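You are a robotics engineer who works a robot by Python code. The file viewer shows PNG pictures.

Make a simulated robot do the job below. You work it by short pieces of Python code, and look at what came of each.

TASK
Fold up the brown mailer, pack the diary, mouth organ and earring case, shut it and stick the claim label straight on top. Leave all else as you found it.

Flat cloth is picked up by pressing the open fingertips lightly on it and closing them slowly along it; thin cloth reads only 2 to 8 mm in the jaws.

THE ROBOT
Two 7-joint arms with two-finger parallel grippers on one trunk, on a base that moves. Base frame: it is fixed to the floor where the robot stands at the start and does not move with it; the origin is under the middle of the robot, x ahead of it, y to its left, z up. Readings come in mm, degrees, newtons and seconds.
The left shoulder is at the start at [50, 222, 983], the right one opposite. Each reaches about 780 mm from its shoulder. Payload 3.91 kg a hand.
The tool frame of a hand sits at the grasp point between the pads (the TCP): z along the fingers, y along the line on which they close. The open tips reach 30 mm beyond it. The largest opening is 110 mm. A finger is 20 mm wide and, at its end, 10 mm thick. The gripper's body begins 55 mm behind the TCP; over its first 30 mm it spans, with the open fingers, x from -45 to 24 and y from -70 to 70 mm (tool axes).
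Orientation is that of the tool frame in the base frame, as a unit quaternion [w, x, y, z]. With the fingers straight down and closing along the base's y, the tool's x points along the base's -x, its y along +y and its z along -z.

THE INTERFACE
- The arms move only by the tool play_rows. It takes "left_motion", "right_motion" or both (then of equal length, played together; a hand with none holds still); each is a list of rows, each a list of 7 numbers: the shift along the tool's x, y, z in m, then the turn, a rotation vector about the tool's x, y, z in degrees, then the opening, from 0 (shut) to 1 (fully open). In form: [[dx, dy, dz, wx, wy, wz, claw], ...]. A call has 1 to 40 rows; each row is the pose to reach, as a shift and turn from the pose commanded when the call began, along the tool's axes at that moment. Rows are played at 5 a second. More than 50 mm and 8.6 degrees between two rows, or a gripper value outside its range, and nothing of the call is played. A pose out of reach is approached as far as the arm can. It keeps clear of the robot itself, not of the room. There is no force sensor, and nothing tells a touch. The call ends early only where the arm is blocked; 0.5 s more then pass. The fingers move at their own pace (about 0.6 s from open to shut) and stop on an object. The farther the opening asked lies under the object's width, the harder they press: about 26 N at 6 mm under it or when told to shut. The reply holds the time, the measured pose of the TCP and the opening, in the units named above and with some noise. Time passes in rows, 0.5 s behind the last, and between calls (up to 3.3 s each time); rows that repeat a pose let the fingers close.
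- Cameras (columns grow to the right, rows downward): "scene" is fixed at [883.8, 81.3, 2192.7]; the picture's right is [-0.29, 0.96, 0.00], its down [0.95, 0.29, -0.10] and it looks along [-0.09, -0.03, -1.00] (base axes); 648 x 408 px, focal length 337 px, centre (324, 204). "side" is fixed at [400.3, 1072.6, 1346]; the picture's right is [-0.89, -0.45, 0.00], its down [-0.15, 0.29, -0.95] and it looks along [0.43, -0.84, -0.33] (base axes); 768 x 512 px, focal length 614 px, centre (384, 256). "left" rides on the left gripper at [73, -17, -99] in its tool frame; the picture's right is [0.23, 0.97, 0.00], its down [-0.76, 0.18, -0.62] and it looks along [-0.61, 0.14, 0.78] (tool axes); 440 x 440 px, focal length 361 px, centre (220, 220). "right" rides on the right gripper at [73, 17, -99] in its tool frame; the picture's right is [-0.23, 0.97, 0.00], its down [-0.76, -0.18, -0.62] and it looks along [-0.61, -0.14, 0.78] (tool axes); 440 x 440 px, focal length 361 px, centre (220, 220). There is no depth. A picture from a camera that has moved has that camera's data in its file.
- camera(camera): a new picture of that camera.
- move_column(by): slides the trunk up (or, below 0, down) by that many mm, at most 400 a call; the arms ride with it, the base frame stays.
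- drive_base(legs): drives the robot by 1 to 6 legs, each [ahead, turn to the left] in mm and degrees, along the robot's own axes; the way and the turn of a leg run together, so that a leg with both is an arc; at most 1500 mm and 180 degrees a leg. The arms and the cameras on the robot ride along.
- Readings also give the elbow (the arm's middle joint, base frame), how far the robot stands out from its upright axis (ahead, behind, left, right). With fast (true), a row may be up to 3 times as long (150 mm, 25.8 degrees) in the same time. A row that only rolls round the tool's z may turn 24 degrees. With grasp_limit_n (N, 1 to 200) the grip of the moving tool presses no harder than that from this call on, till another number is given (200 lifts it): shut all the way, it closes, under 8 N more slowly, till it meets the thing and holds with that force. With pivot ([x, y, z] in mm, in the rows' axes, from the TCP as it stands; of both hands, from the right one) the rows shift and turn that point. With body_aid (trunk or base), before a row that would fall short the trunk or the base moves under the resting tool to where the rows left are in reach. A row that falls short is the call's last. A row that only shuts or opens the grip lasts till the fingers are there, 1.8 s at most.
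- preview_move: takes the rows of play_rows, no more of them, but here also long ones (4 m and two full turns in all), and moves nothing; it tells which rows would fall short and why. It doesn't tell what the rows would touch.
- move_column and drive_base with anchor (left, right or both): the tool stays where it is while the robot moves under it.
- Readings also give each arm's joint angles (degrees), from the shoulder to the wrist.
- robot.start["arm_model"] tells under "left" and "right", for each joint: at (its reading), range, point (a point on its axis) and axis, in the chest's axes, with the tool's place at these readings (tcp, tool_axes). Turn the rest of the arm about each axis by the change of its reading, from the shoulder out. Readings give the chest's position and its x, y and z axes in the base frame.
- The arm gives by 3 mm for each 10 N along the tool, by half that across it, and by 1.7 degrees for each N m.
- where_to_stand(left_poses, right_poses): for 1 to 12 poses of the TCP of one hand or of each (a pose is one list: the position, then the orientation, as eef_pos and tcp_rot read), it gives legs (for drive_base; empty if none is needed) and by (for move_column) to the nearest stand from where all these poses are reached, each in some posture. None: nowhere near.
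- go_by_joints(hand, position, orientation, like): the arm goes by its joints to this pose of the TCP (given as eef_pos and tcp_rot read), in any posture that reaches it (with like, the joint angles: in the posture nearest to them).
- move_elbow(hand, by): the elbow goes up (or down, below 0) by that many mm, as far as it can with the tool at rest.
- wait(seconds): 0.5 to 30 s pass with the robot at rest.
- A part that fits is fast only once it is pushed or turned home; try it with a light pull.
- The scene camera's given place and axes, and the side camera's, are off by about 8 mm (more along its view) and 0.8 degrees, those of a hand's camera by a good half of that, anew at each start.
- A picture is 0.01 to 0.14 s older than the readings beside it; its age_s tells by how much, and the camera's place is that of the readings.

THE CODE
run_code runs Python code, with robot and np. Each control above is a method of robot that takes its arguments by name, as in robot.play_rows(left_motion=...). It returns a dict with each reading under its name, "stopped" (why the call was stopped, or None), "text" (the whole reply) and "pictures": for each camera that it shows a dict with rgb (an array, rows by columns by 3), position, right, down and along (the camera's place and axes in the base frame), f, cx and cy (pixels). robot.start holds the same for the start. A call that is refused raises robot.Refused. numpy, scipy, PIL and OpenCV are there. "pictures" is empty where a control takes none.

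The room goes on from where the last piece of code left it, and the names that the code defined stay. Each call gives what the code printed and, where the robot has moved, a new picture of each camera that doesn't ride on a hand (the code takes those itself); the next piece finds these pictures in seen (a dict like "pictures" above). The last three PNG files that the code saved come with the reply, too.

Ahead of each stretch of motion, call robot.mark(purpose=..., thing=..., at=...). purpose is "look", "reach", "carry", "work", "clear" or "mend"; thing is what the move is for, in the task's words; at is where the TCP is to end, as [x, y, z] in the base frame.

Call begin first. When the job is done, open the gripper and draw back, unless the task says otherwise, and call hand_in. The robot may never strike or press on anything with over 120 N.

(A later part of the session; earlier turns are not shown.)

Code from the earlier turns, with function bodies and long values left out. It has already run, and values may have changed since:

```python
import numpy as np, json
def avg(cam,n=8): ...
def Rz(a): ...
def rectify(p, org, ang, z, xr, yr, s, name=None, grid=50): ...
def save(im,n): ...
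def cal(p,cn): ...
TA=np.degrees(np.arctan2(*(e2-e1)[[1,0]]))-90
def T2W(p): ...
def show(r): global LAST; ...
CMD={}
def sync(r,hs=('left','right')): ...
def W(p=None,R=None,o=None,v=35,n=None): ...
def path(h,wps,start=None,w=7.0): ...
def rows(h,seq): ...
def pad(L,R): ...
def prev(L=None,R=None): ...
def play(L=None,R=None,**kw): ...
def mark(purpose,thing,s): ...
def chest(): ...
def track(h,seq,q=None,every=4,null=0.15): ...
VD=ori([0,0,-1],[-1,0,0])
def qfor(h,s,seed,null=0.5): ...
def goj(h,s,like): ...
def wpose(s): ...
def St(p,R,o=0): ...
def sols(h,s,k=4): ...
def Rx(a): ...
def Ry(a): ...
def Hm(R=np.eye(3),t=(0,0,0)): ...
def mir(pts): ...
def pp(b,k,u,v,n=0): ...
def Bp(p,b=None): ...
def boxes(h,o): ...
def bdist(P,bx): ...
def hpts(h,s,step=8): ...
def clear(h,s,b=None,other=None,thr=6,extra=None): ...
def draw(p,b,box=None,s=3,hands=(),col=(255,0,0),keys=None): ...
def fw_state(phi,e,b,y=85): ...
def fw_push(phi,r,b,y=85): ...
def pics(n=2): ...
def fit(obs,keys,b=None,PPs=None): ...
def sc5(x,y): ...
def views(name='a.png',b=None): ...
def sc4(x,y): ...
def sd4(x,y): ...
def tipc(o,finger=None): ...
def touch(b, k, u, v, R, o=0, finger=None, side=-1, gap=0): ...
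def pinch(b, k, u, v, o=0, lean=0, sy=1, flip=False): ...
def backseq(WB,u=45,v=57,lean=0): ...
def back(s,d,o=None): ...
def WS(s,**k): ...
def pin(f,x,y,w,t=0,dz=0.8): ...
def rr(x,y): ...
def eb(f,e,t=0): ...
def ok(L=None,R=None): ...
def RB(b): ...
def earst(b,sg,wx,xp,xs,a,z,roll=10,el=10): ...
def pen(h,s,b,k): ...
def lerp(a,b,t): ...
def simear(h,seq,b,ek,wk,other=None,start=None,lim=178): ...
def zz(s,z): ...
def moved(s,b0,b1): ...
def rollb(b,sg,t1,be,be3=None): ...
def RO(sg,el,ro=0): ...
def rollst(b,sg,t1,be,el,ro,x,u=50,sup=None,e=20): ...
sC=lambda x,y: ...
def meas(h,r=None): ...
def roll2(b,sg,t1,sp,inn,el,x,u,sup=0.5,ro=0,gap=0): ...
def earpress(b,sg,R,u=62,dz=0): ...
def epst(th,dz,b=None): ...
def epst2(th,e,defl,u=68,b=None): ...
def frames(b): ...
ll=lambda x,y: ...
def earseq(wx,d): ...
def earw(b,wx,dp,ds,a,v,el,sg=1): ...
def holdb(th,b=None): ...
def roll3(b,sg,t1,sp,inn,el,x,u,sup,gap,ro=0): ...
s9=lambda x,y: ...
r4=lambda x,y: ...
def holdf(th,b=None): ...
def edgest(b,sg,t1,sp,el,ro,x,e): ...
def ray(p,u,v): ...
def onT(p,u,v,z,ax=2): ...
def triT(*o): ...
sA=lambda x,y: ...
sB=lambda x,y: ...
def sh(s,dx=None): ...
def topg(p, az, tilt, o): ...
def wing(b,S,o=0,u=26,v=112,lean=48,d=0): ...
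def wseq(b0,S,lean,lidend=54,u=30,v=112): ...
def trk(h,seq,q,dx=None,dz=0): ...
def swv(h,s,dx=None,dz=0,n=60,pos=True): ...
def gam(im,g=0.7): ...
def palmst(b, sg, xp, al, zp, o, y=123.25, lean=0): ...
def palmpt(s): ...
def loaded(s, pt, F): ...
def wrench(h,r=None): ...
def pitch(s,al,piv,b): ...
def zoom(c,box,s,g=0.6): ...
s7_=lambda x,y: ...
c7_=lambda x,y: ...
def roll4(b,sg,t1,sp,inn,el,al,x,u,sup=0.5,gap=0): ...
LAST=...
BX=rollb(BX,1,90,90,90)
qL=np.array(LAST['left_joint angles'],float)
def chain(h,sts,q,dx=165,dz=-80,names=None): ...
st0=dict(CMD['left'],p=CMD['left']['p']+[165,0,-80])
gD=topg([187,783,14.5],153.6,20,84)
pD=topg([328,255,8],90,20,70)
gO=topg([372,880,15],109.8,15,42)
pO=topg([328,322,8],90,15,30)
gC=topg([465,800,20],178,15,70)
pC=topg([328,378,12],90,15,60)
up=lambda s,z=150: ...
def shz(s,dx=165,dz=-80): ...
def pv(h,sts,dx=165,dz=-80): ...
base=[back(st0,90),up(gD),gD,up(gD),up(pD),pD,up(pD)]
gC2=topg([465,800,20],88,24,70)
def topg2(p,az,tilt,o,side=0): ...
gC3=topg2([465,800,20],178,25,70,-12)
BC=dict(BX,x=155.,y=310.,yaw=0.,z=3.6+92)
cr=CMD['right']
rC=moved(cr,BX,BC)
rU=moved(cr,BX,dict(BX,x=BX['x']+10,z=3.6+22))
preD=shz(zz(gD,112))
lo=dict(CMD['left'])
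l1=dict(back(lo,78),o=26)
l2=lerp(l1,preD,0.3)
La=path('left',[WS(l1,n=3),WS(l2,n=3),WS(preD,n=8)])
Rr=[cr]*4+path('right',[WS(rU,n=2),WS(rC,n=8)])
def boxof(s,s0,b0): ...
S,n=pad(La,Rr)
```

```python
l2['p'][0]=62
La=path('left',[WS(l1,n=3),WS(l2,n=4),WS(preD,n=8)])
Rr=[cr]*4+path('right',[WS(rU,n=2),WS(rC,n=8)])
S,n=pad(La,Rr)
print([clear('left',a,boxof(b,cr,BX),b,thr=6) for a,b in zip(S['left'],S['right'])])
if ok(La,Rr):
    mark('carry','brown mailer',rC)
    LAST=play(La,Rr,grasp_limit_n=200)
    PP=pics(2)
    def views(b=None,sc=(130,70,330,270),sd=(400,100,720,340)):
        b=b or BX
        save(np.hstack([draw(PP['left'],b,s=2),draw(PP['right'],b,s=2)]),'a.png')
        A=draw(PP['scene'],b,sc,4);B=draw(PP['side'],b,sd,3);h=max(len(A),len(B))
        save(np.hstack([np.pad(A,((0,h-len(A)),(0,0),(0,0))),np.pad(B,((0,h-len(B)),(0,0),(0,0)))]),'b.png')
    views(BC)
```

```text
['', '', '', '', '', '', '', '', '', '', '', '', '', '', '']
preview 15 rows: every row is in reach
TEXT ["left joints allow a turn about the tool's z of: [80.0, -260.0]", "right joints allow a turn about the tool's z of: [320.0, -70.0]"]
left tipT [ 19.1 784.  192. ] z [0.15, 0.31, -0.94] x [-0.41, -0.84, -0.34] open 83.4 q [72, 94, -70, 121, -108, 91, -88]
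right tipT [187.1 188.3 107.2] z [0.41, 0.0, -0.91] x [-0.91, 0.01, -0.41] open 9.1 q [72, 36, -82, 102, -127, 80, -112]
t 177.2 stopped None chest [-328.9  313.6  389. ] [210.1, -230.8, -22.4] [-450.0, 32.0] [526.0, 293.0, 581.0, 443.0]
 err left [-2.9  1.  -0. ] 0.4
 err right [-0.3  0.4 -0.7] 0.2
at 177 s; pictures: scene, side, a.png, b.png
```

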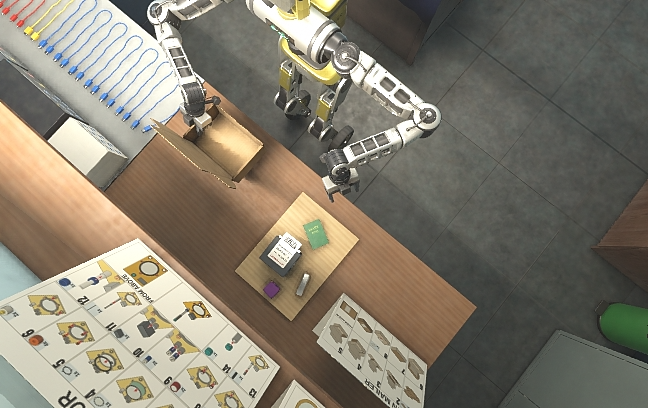

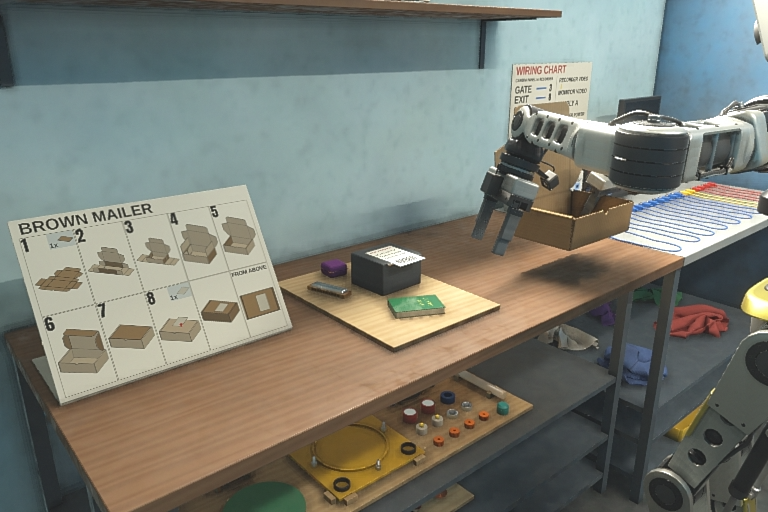

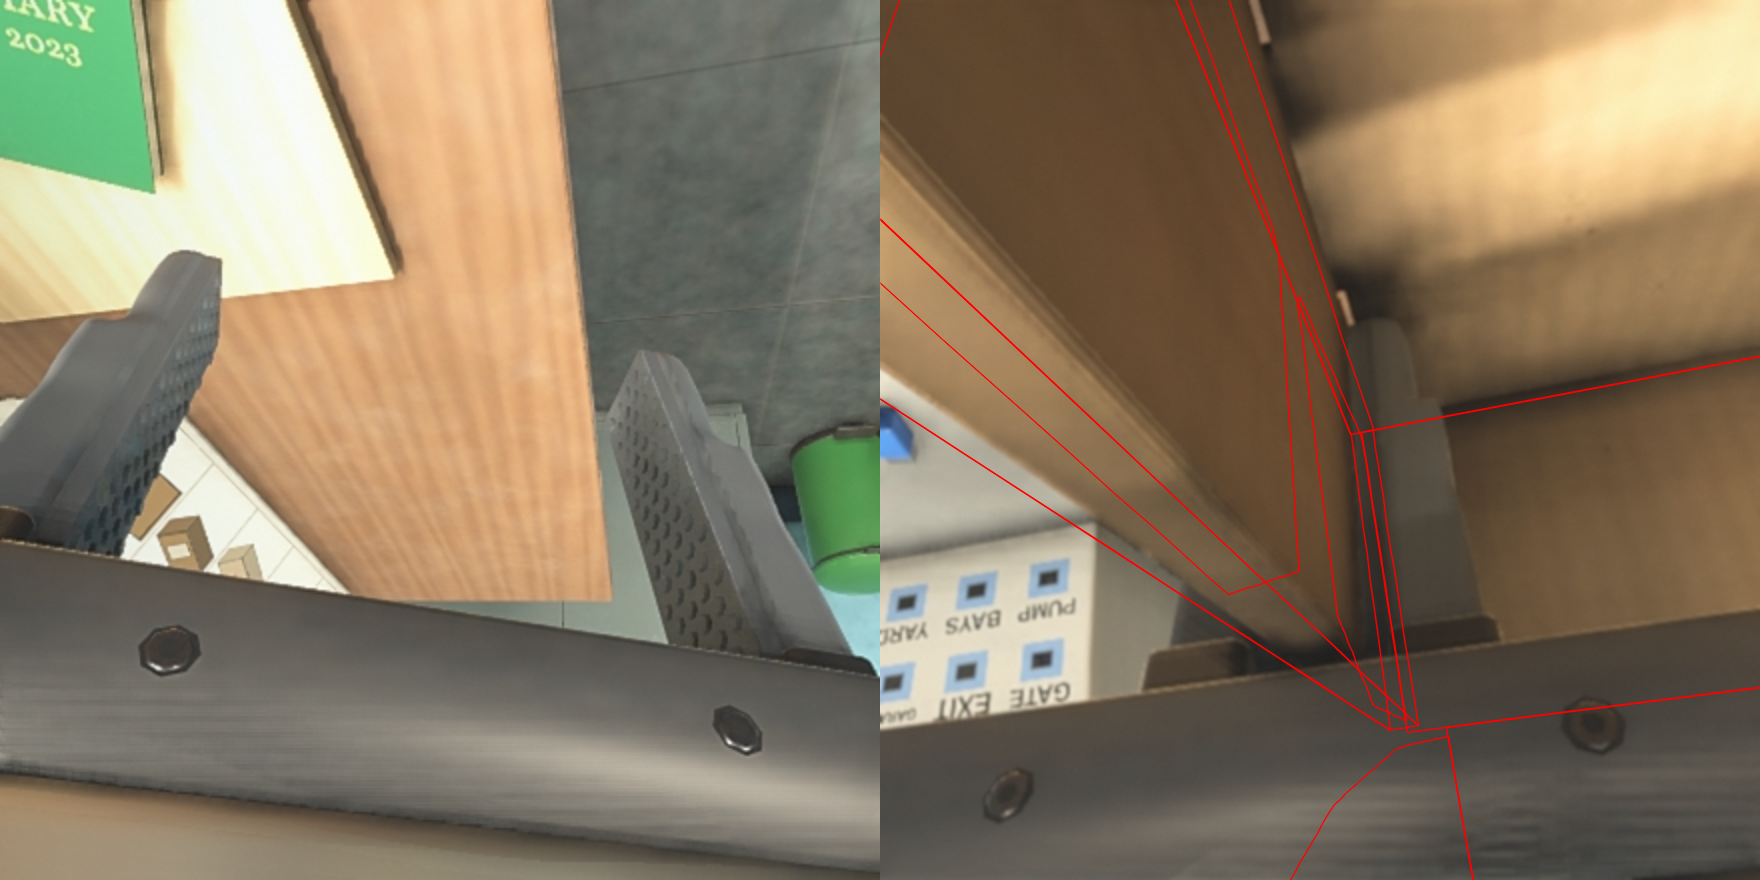

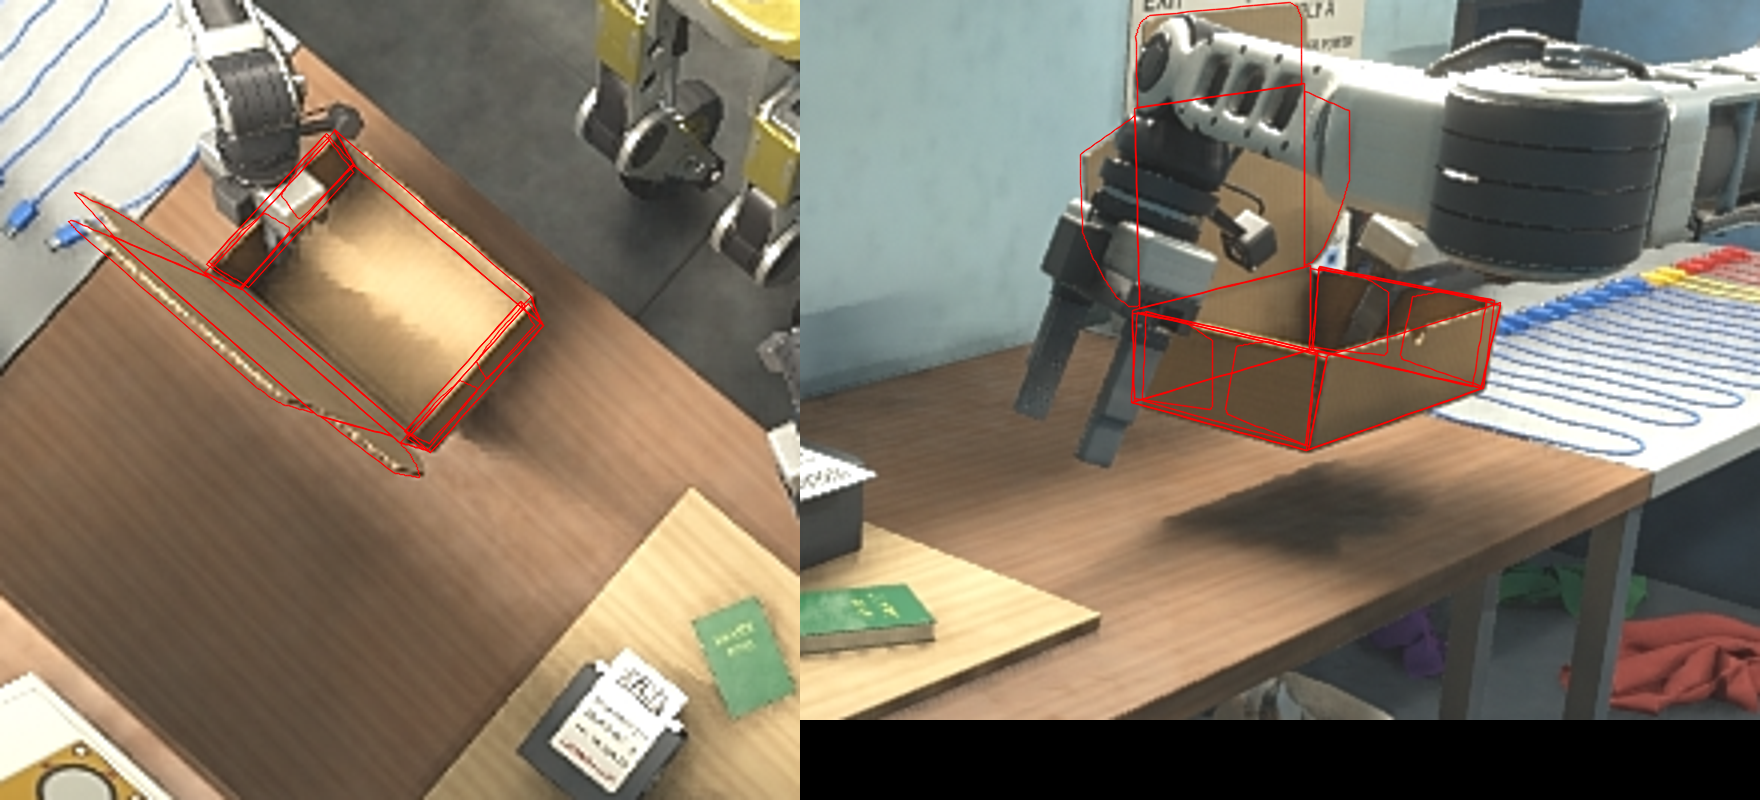

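```python
mark('carry','brown mailer',St(rC['p']+[165,0,0],rC['R']))
r=robot.drive_base(legs=[[165,0]]);show(r)
if not r['stopped']:
    mark('carry','brown mailer',St(rC['p']+[165,0,-80],rC['R']))
    r=robot.move_column(by=-80);show(r)
sync(LAST)
BC2=boxof(CMD['right'],cr,BX);print(BC2['x'],BC2['y'],BC2['z'],BC2['yaw'])
PP=pics(3);views(BC2)
```

```text
left tipT [170.2 782.6 192.5] z [0.15, 0.3, -0.94] x [-0.41, -0.85, -0.34] open 83.4 q [72, 93, -70, 122, -108, 91, -88]
right tipT [337.3 187.4 105.9] z [0.41, 0.0, -0.91] x [-0.91, 0.01, -0.41] open 9.1 q [72, 36, -82, 102, -127, 80, -112]
t 183.0 stopped stopped in leg 1: the robot was blocked (the scanner: something stands in the base's way); the commanded pose is now the measured one chest [-179.5  313.4  388.5] [345.3, -286.8, -22.6] [-449.0, 33.0] [526.0, 293.0, 581.0, 443.0]
304.7788669764487 309.5680996863967 93.92272763229626 0.003322486374600984
at 183 s; pictures: scene, side, a.png, b.png
```

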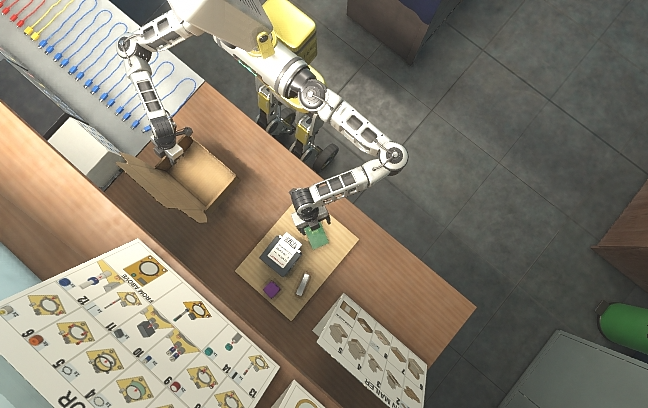

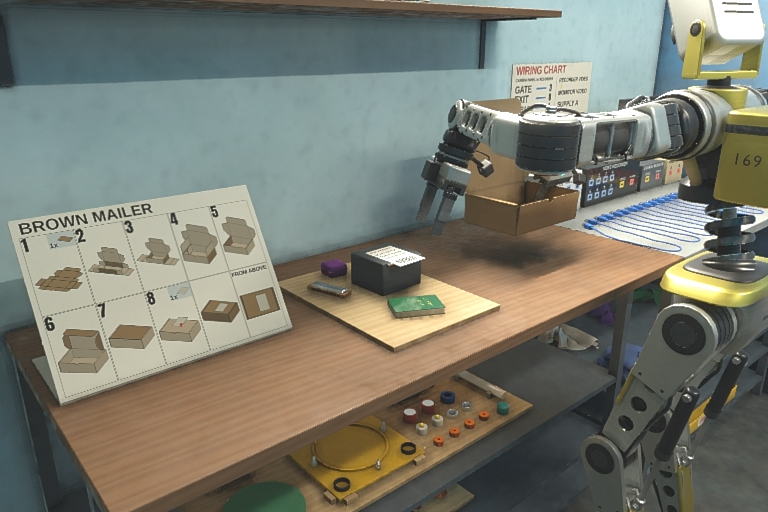

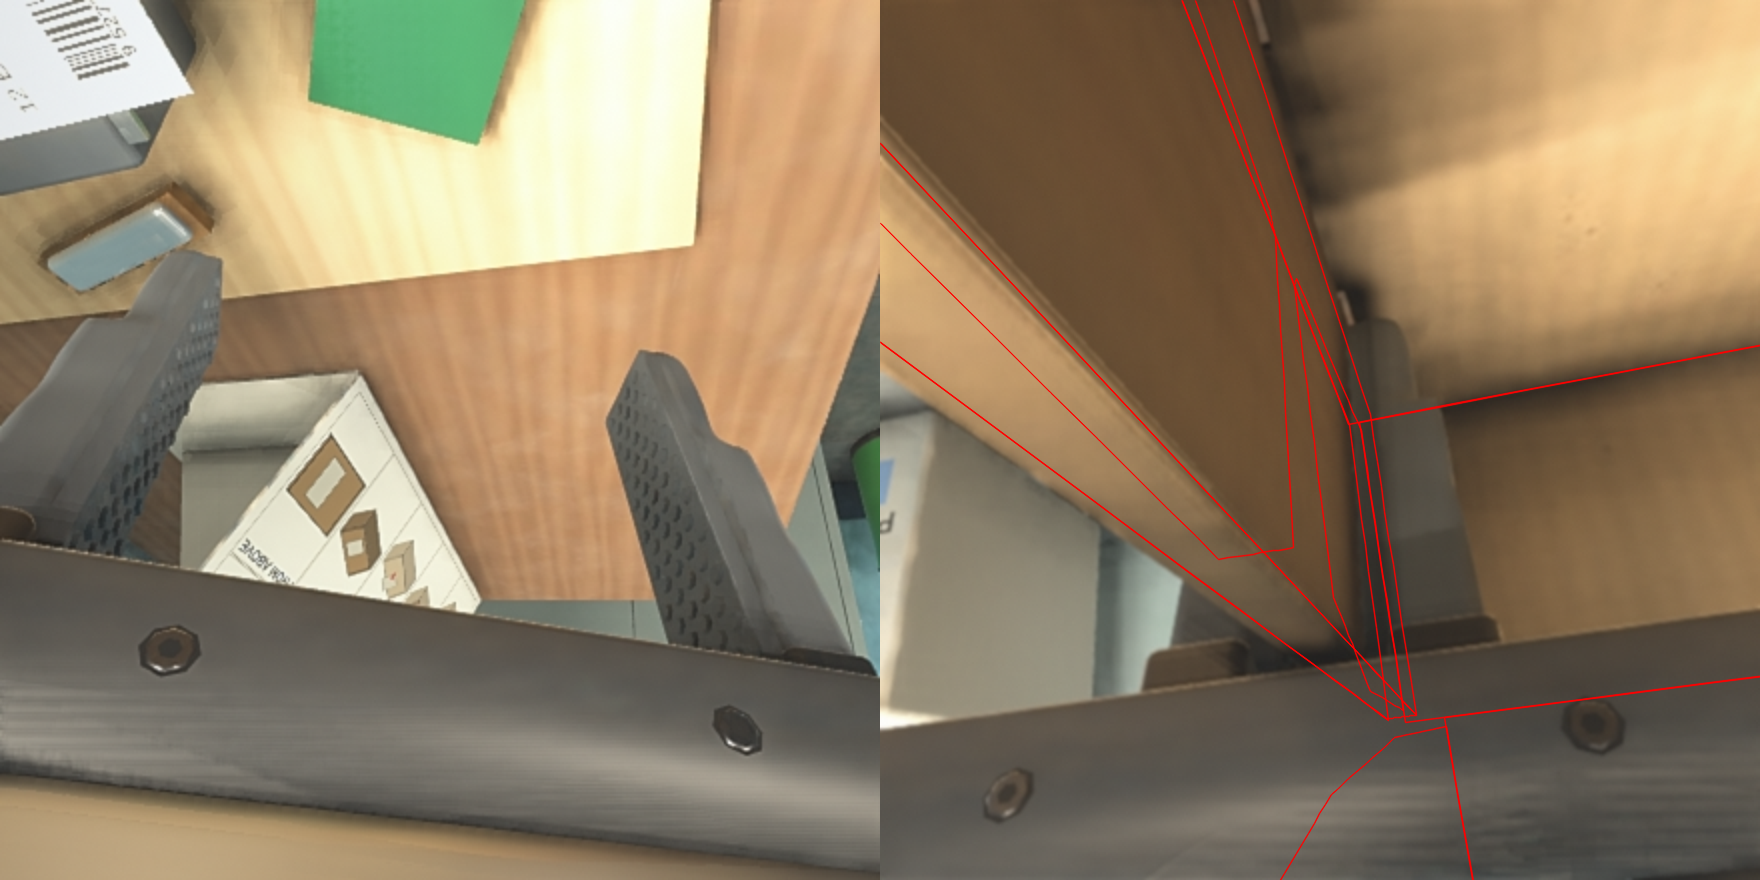

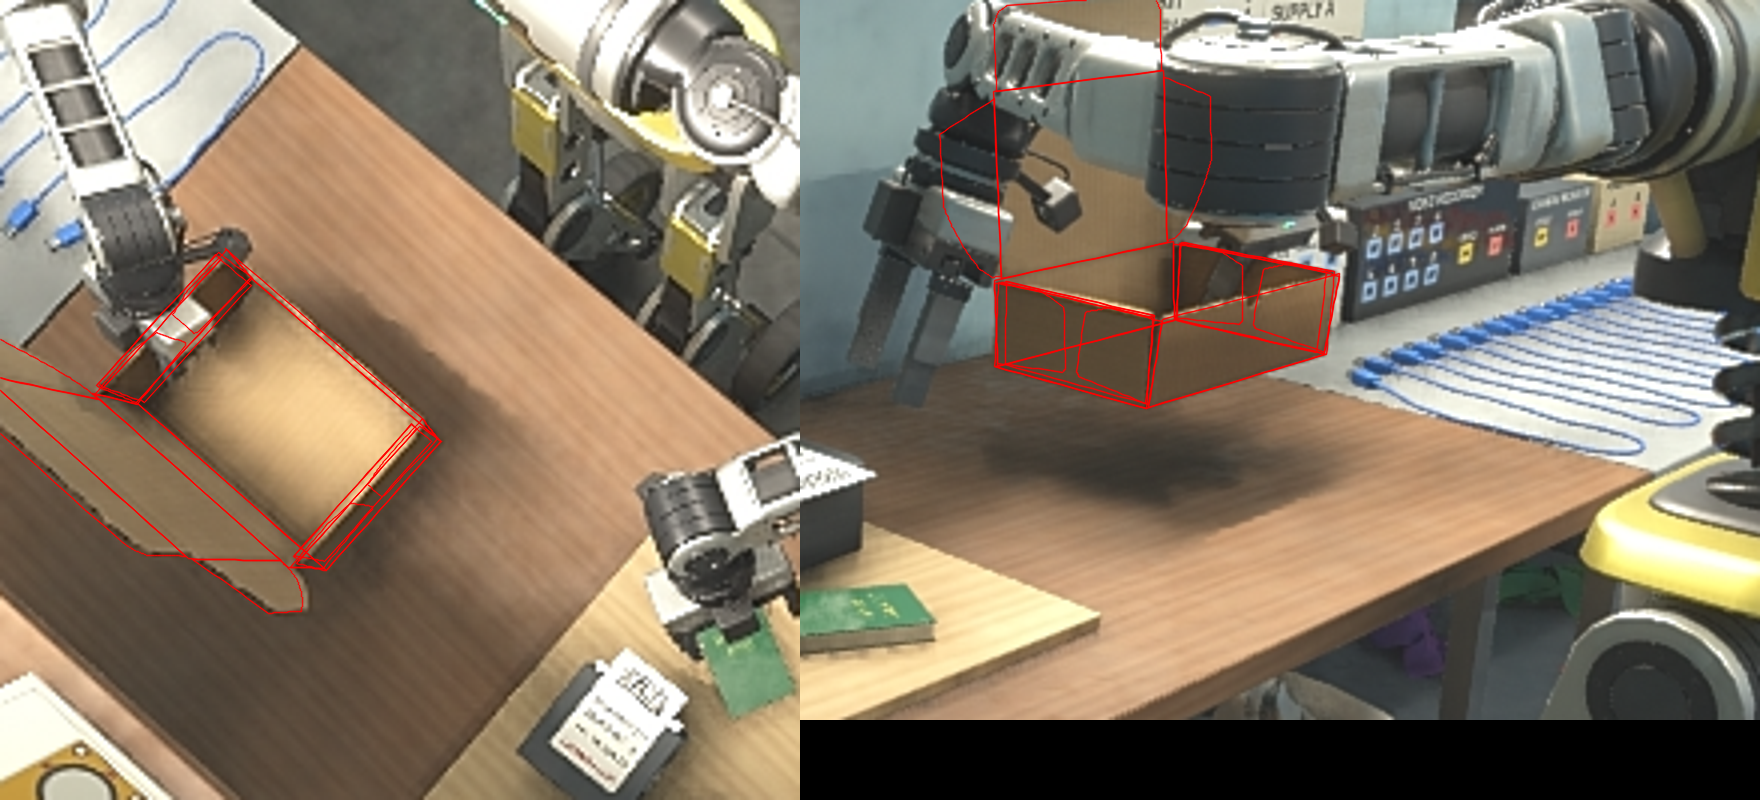

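```python
mark('carry','brown mailer',St(CMD['right']['p']+[0,0,-80],rC['R']))
r=robot.move_column(by=-80);show(r)
sync(LAST)
BC2=boxof(CMD['right'],cr,BX);print(BC2['x'],BC2['y'],BC2['z'],BC2['yaw'])
PP=pics(3);views(BC2)
save(rectify(PP['scene'],T2W(np.array([0.,0,0]))[:2],TA,T2W(np.array([0,0,4.]))[2],(-20,480),(-260,120),2.2),'c.png')
```

```text
left tipT [170.7 782.3 113.8] z [0.15, 0.31, -0.94] x [-0.41, -0.84, -0.34] open 83.4 q [70, 93, -68, 121, -108, 92, -88]
right tipT [338.3 187.1  27.6] z [0.41, 0.0, -0.91] x [-0.91, 0.01, -0.41] open 9.1 q [72, 36, -83, 103, -127, 80, -112]
t 184.5 stopped None chest [-179.5  313.2  307.4] [345.3, -286.8, -22.6] [-369.0, 113.0] [526.0, 293.0, 581.0, 443.0]
305.7864078176796 309.22918752483895 15.622727632296307 0.003322486374600984
at 185 s; pictures: scene, side, a.png, b.png, c.png
```

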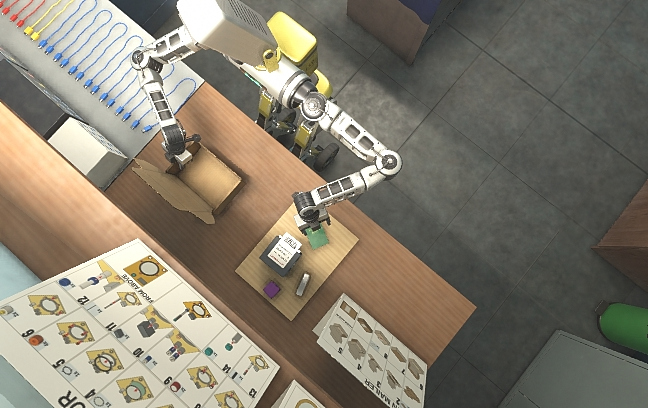

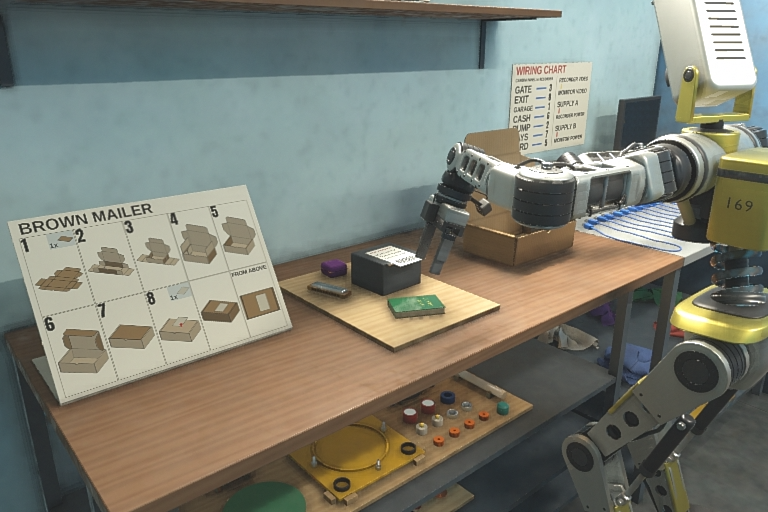

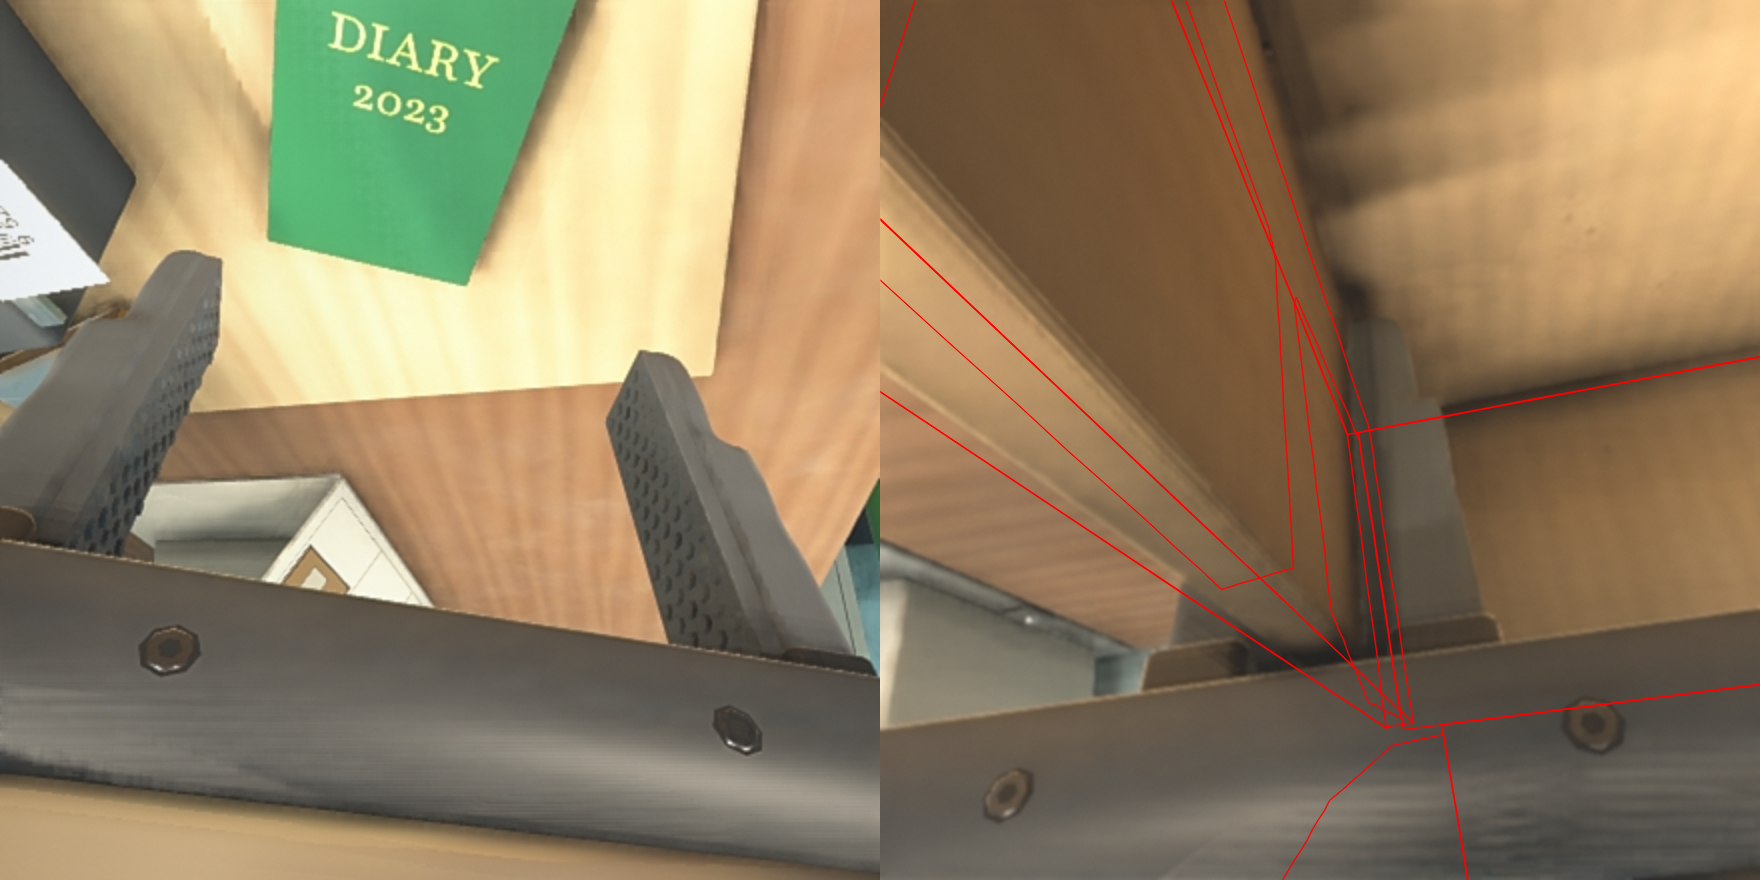

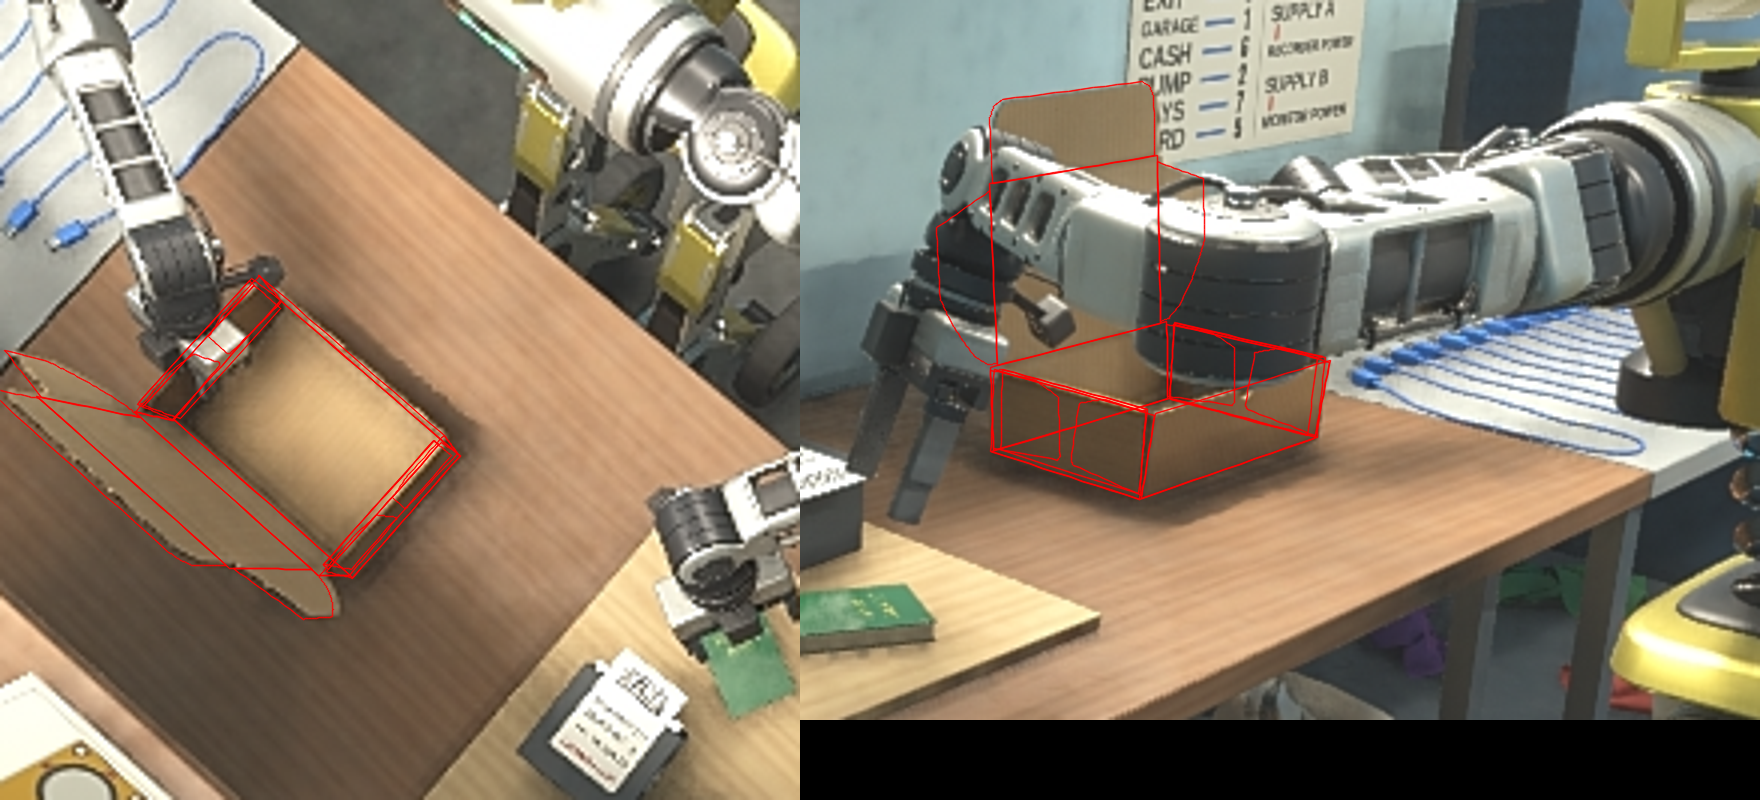

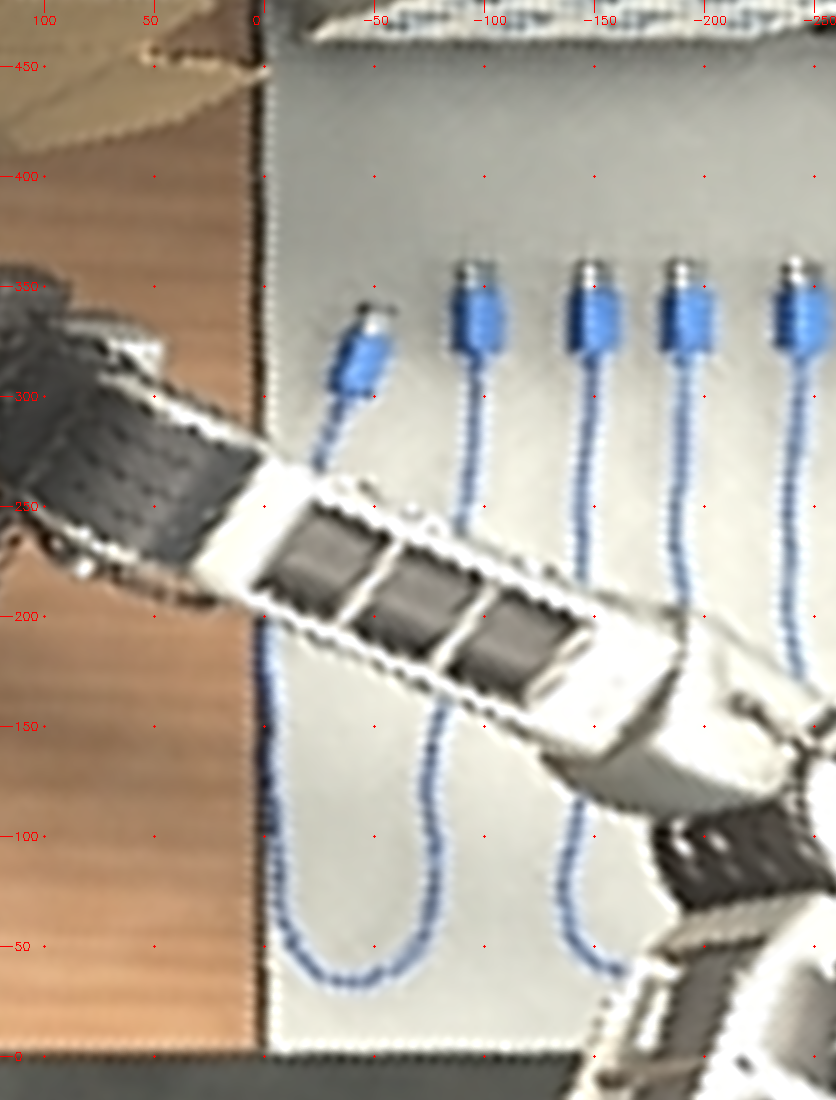

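```python
for px in[(134,120),(233.5,143),(138,0),(288,0)]: print(onT(PP['left'],*px,27.5))
print('label corner',onT(PP['left'],54,141,88),'tray',onT(PP['left'],356,187.5,12))
PP['scene']=cal(avg('scene',8),'scene')
z0=T2W(np.array([0,0,0.]))
save(np.hstack([rectify(PP['scene'],z0[:2],TA,z0[2]+z,(120,520),(680,940),2.6) for z in(27.5,42)]),'a.png')
PP['side']=cal(avg('side',8),'side')
save(zoom('side',(290,235,460,330),9,0.7),'b.png')
```

```text
[247.7 821.4  27.5]
[185.4 852.6  27.5]
[212.  749.3  27.5]
[140.8 763.   27.5]
label corner [256.7 777.4  88. ] tray [ 96.2 936.2  12. ]
at 185 s; pictures: a.png, b.png
```

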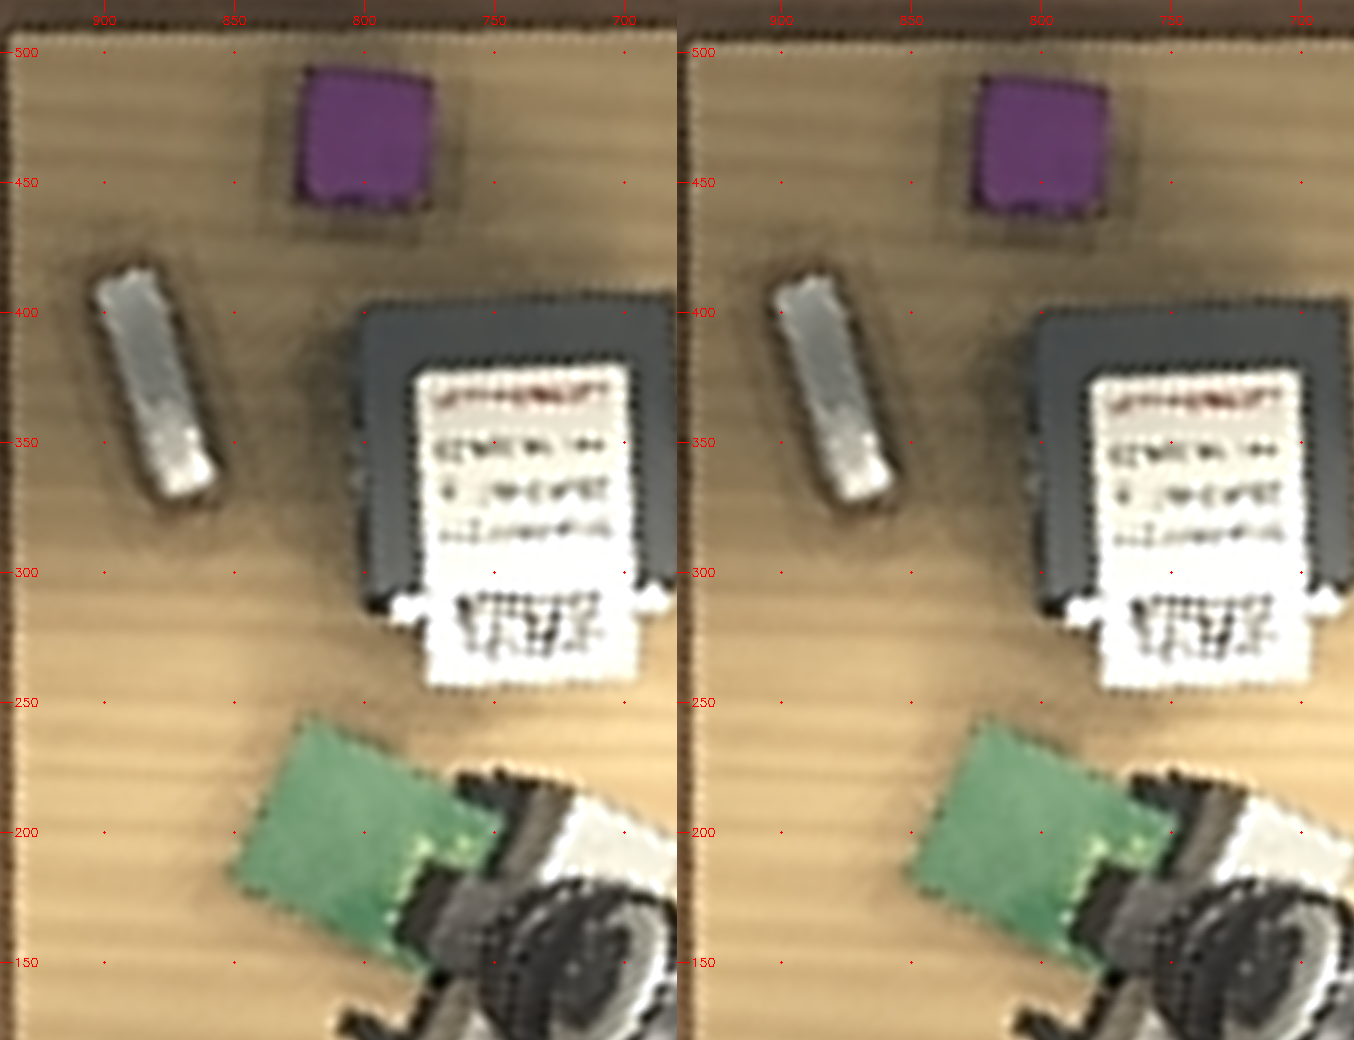

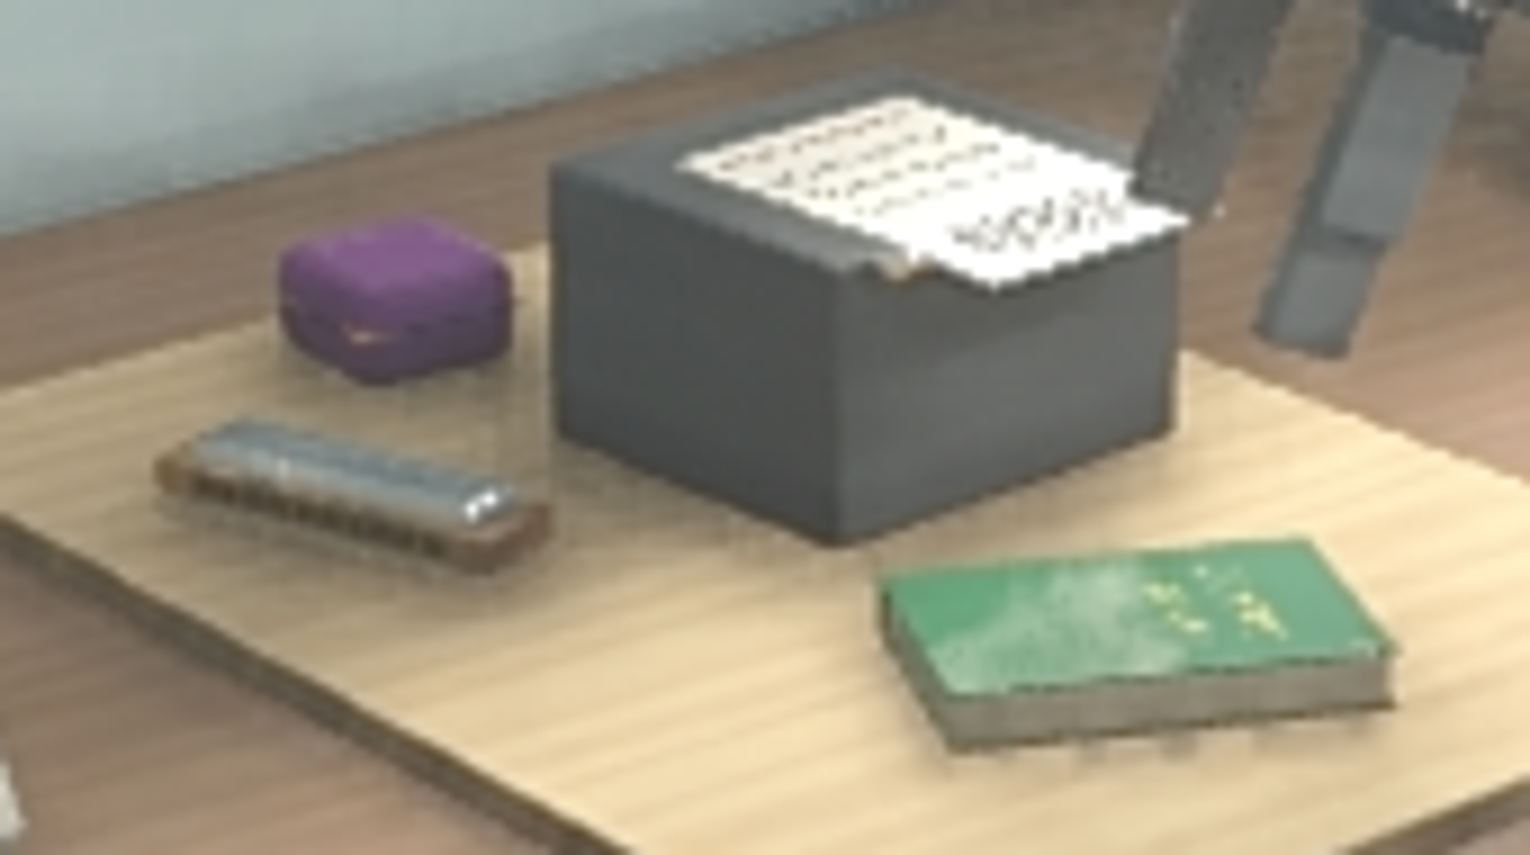

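```python
BT=dict(BX,x=314.,y=310.,yaw=0.,z=3.6)
rD=moved(cr,BX,dict(BT,z=3.0))
ro=dict(rD,o=24);r1=dict(back(ro,80),o=26);r1['p']=r1['p']+[12,-3,4]
Rr=path('right',[WS(rD,n=2),WS(ro,n=1),WS(ro,n=1),WS(r1,n=3)])
gD=topg([194,791,16.3],153.6,20,86)
mD=zz(gD,55);mD['p'][:2]-=[4,4]
La=path('left',[WS(mD,n=2),WS(gD,n=3)])+[dict(gD,o=0)]*2
g=lambda x0,x1,y0,y1,z0,z1:np.stack(np.meshgrid(np.linspace(x0,x1,25),np.linspace(y0,y1,25),np.linspace(z0,z1,max(2,int((z1-z0)/6)))),-1).reshape(-1,3)
OBST={'disp':g(282,398,689,805,12,88),'label':g(254,370,703,784,87,89)}
print([clear('left',s,None,None,thr=10,extra=OBST) for s in La[:5]])
if ok(La,Rr):
    mark('reach','diary',gD)
    LAST=play(La,Rr)
    BX0=BX;BX=BT
    PP=pics(2);views()
```

```text
['', '', '', '', '']
preview 7 rows: every row is in reach
TEXT ["left joints allow a turn about the tool's z of: [80.0, -250.0]", "right joints allow a turn about the tool's z of: [310.0, -60.0]"]
left tipT [194.2 789.9  17.6] z [0.15, 0.31, -0.94] x [-0.42, -0.84, -0.34] open 69.1 q [60, 87, -76, 113, -118, 77, -85]
right tipT [324.6 187.3  92. ] z [0.41, -0.0, -0.91] x [-0.91, 0.01, -0.41] open 25.9 q [78, 38, -79, 108, -120, 88, -111]
t 186.8 stopped None chest [-179.8  312.7  307.4] [345.3, -286.8, -22.6] [-369.0, 113.0] [513.0, 293.0, 577.0, 452.0]
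 err left [ 0.2 -1.1  1.3] 0.3
 err right [-0.9  2.4 -0.3] 0.2
at 187 s; pictures: scene, side, a.png, b.png
```

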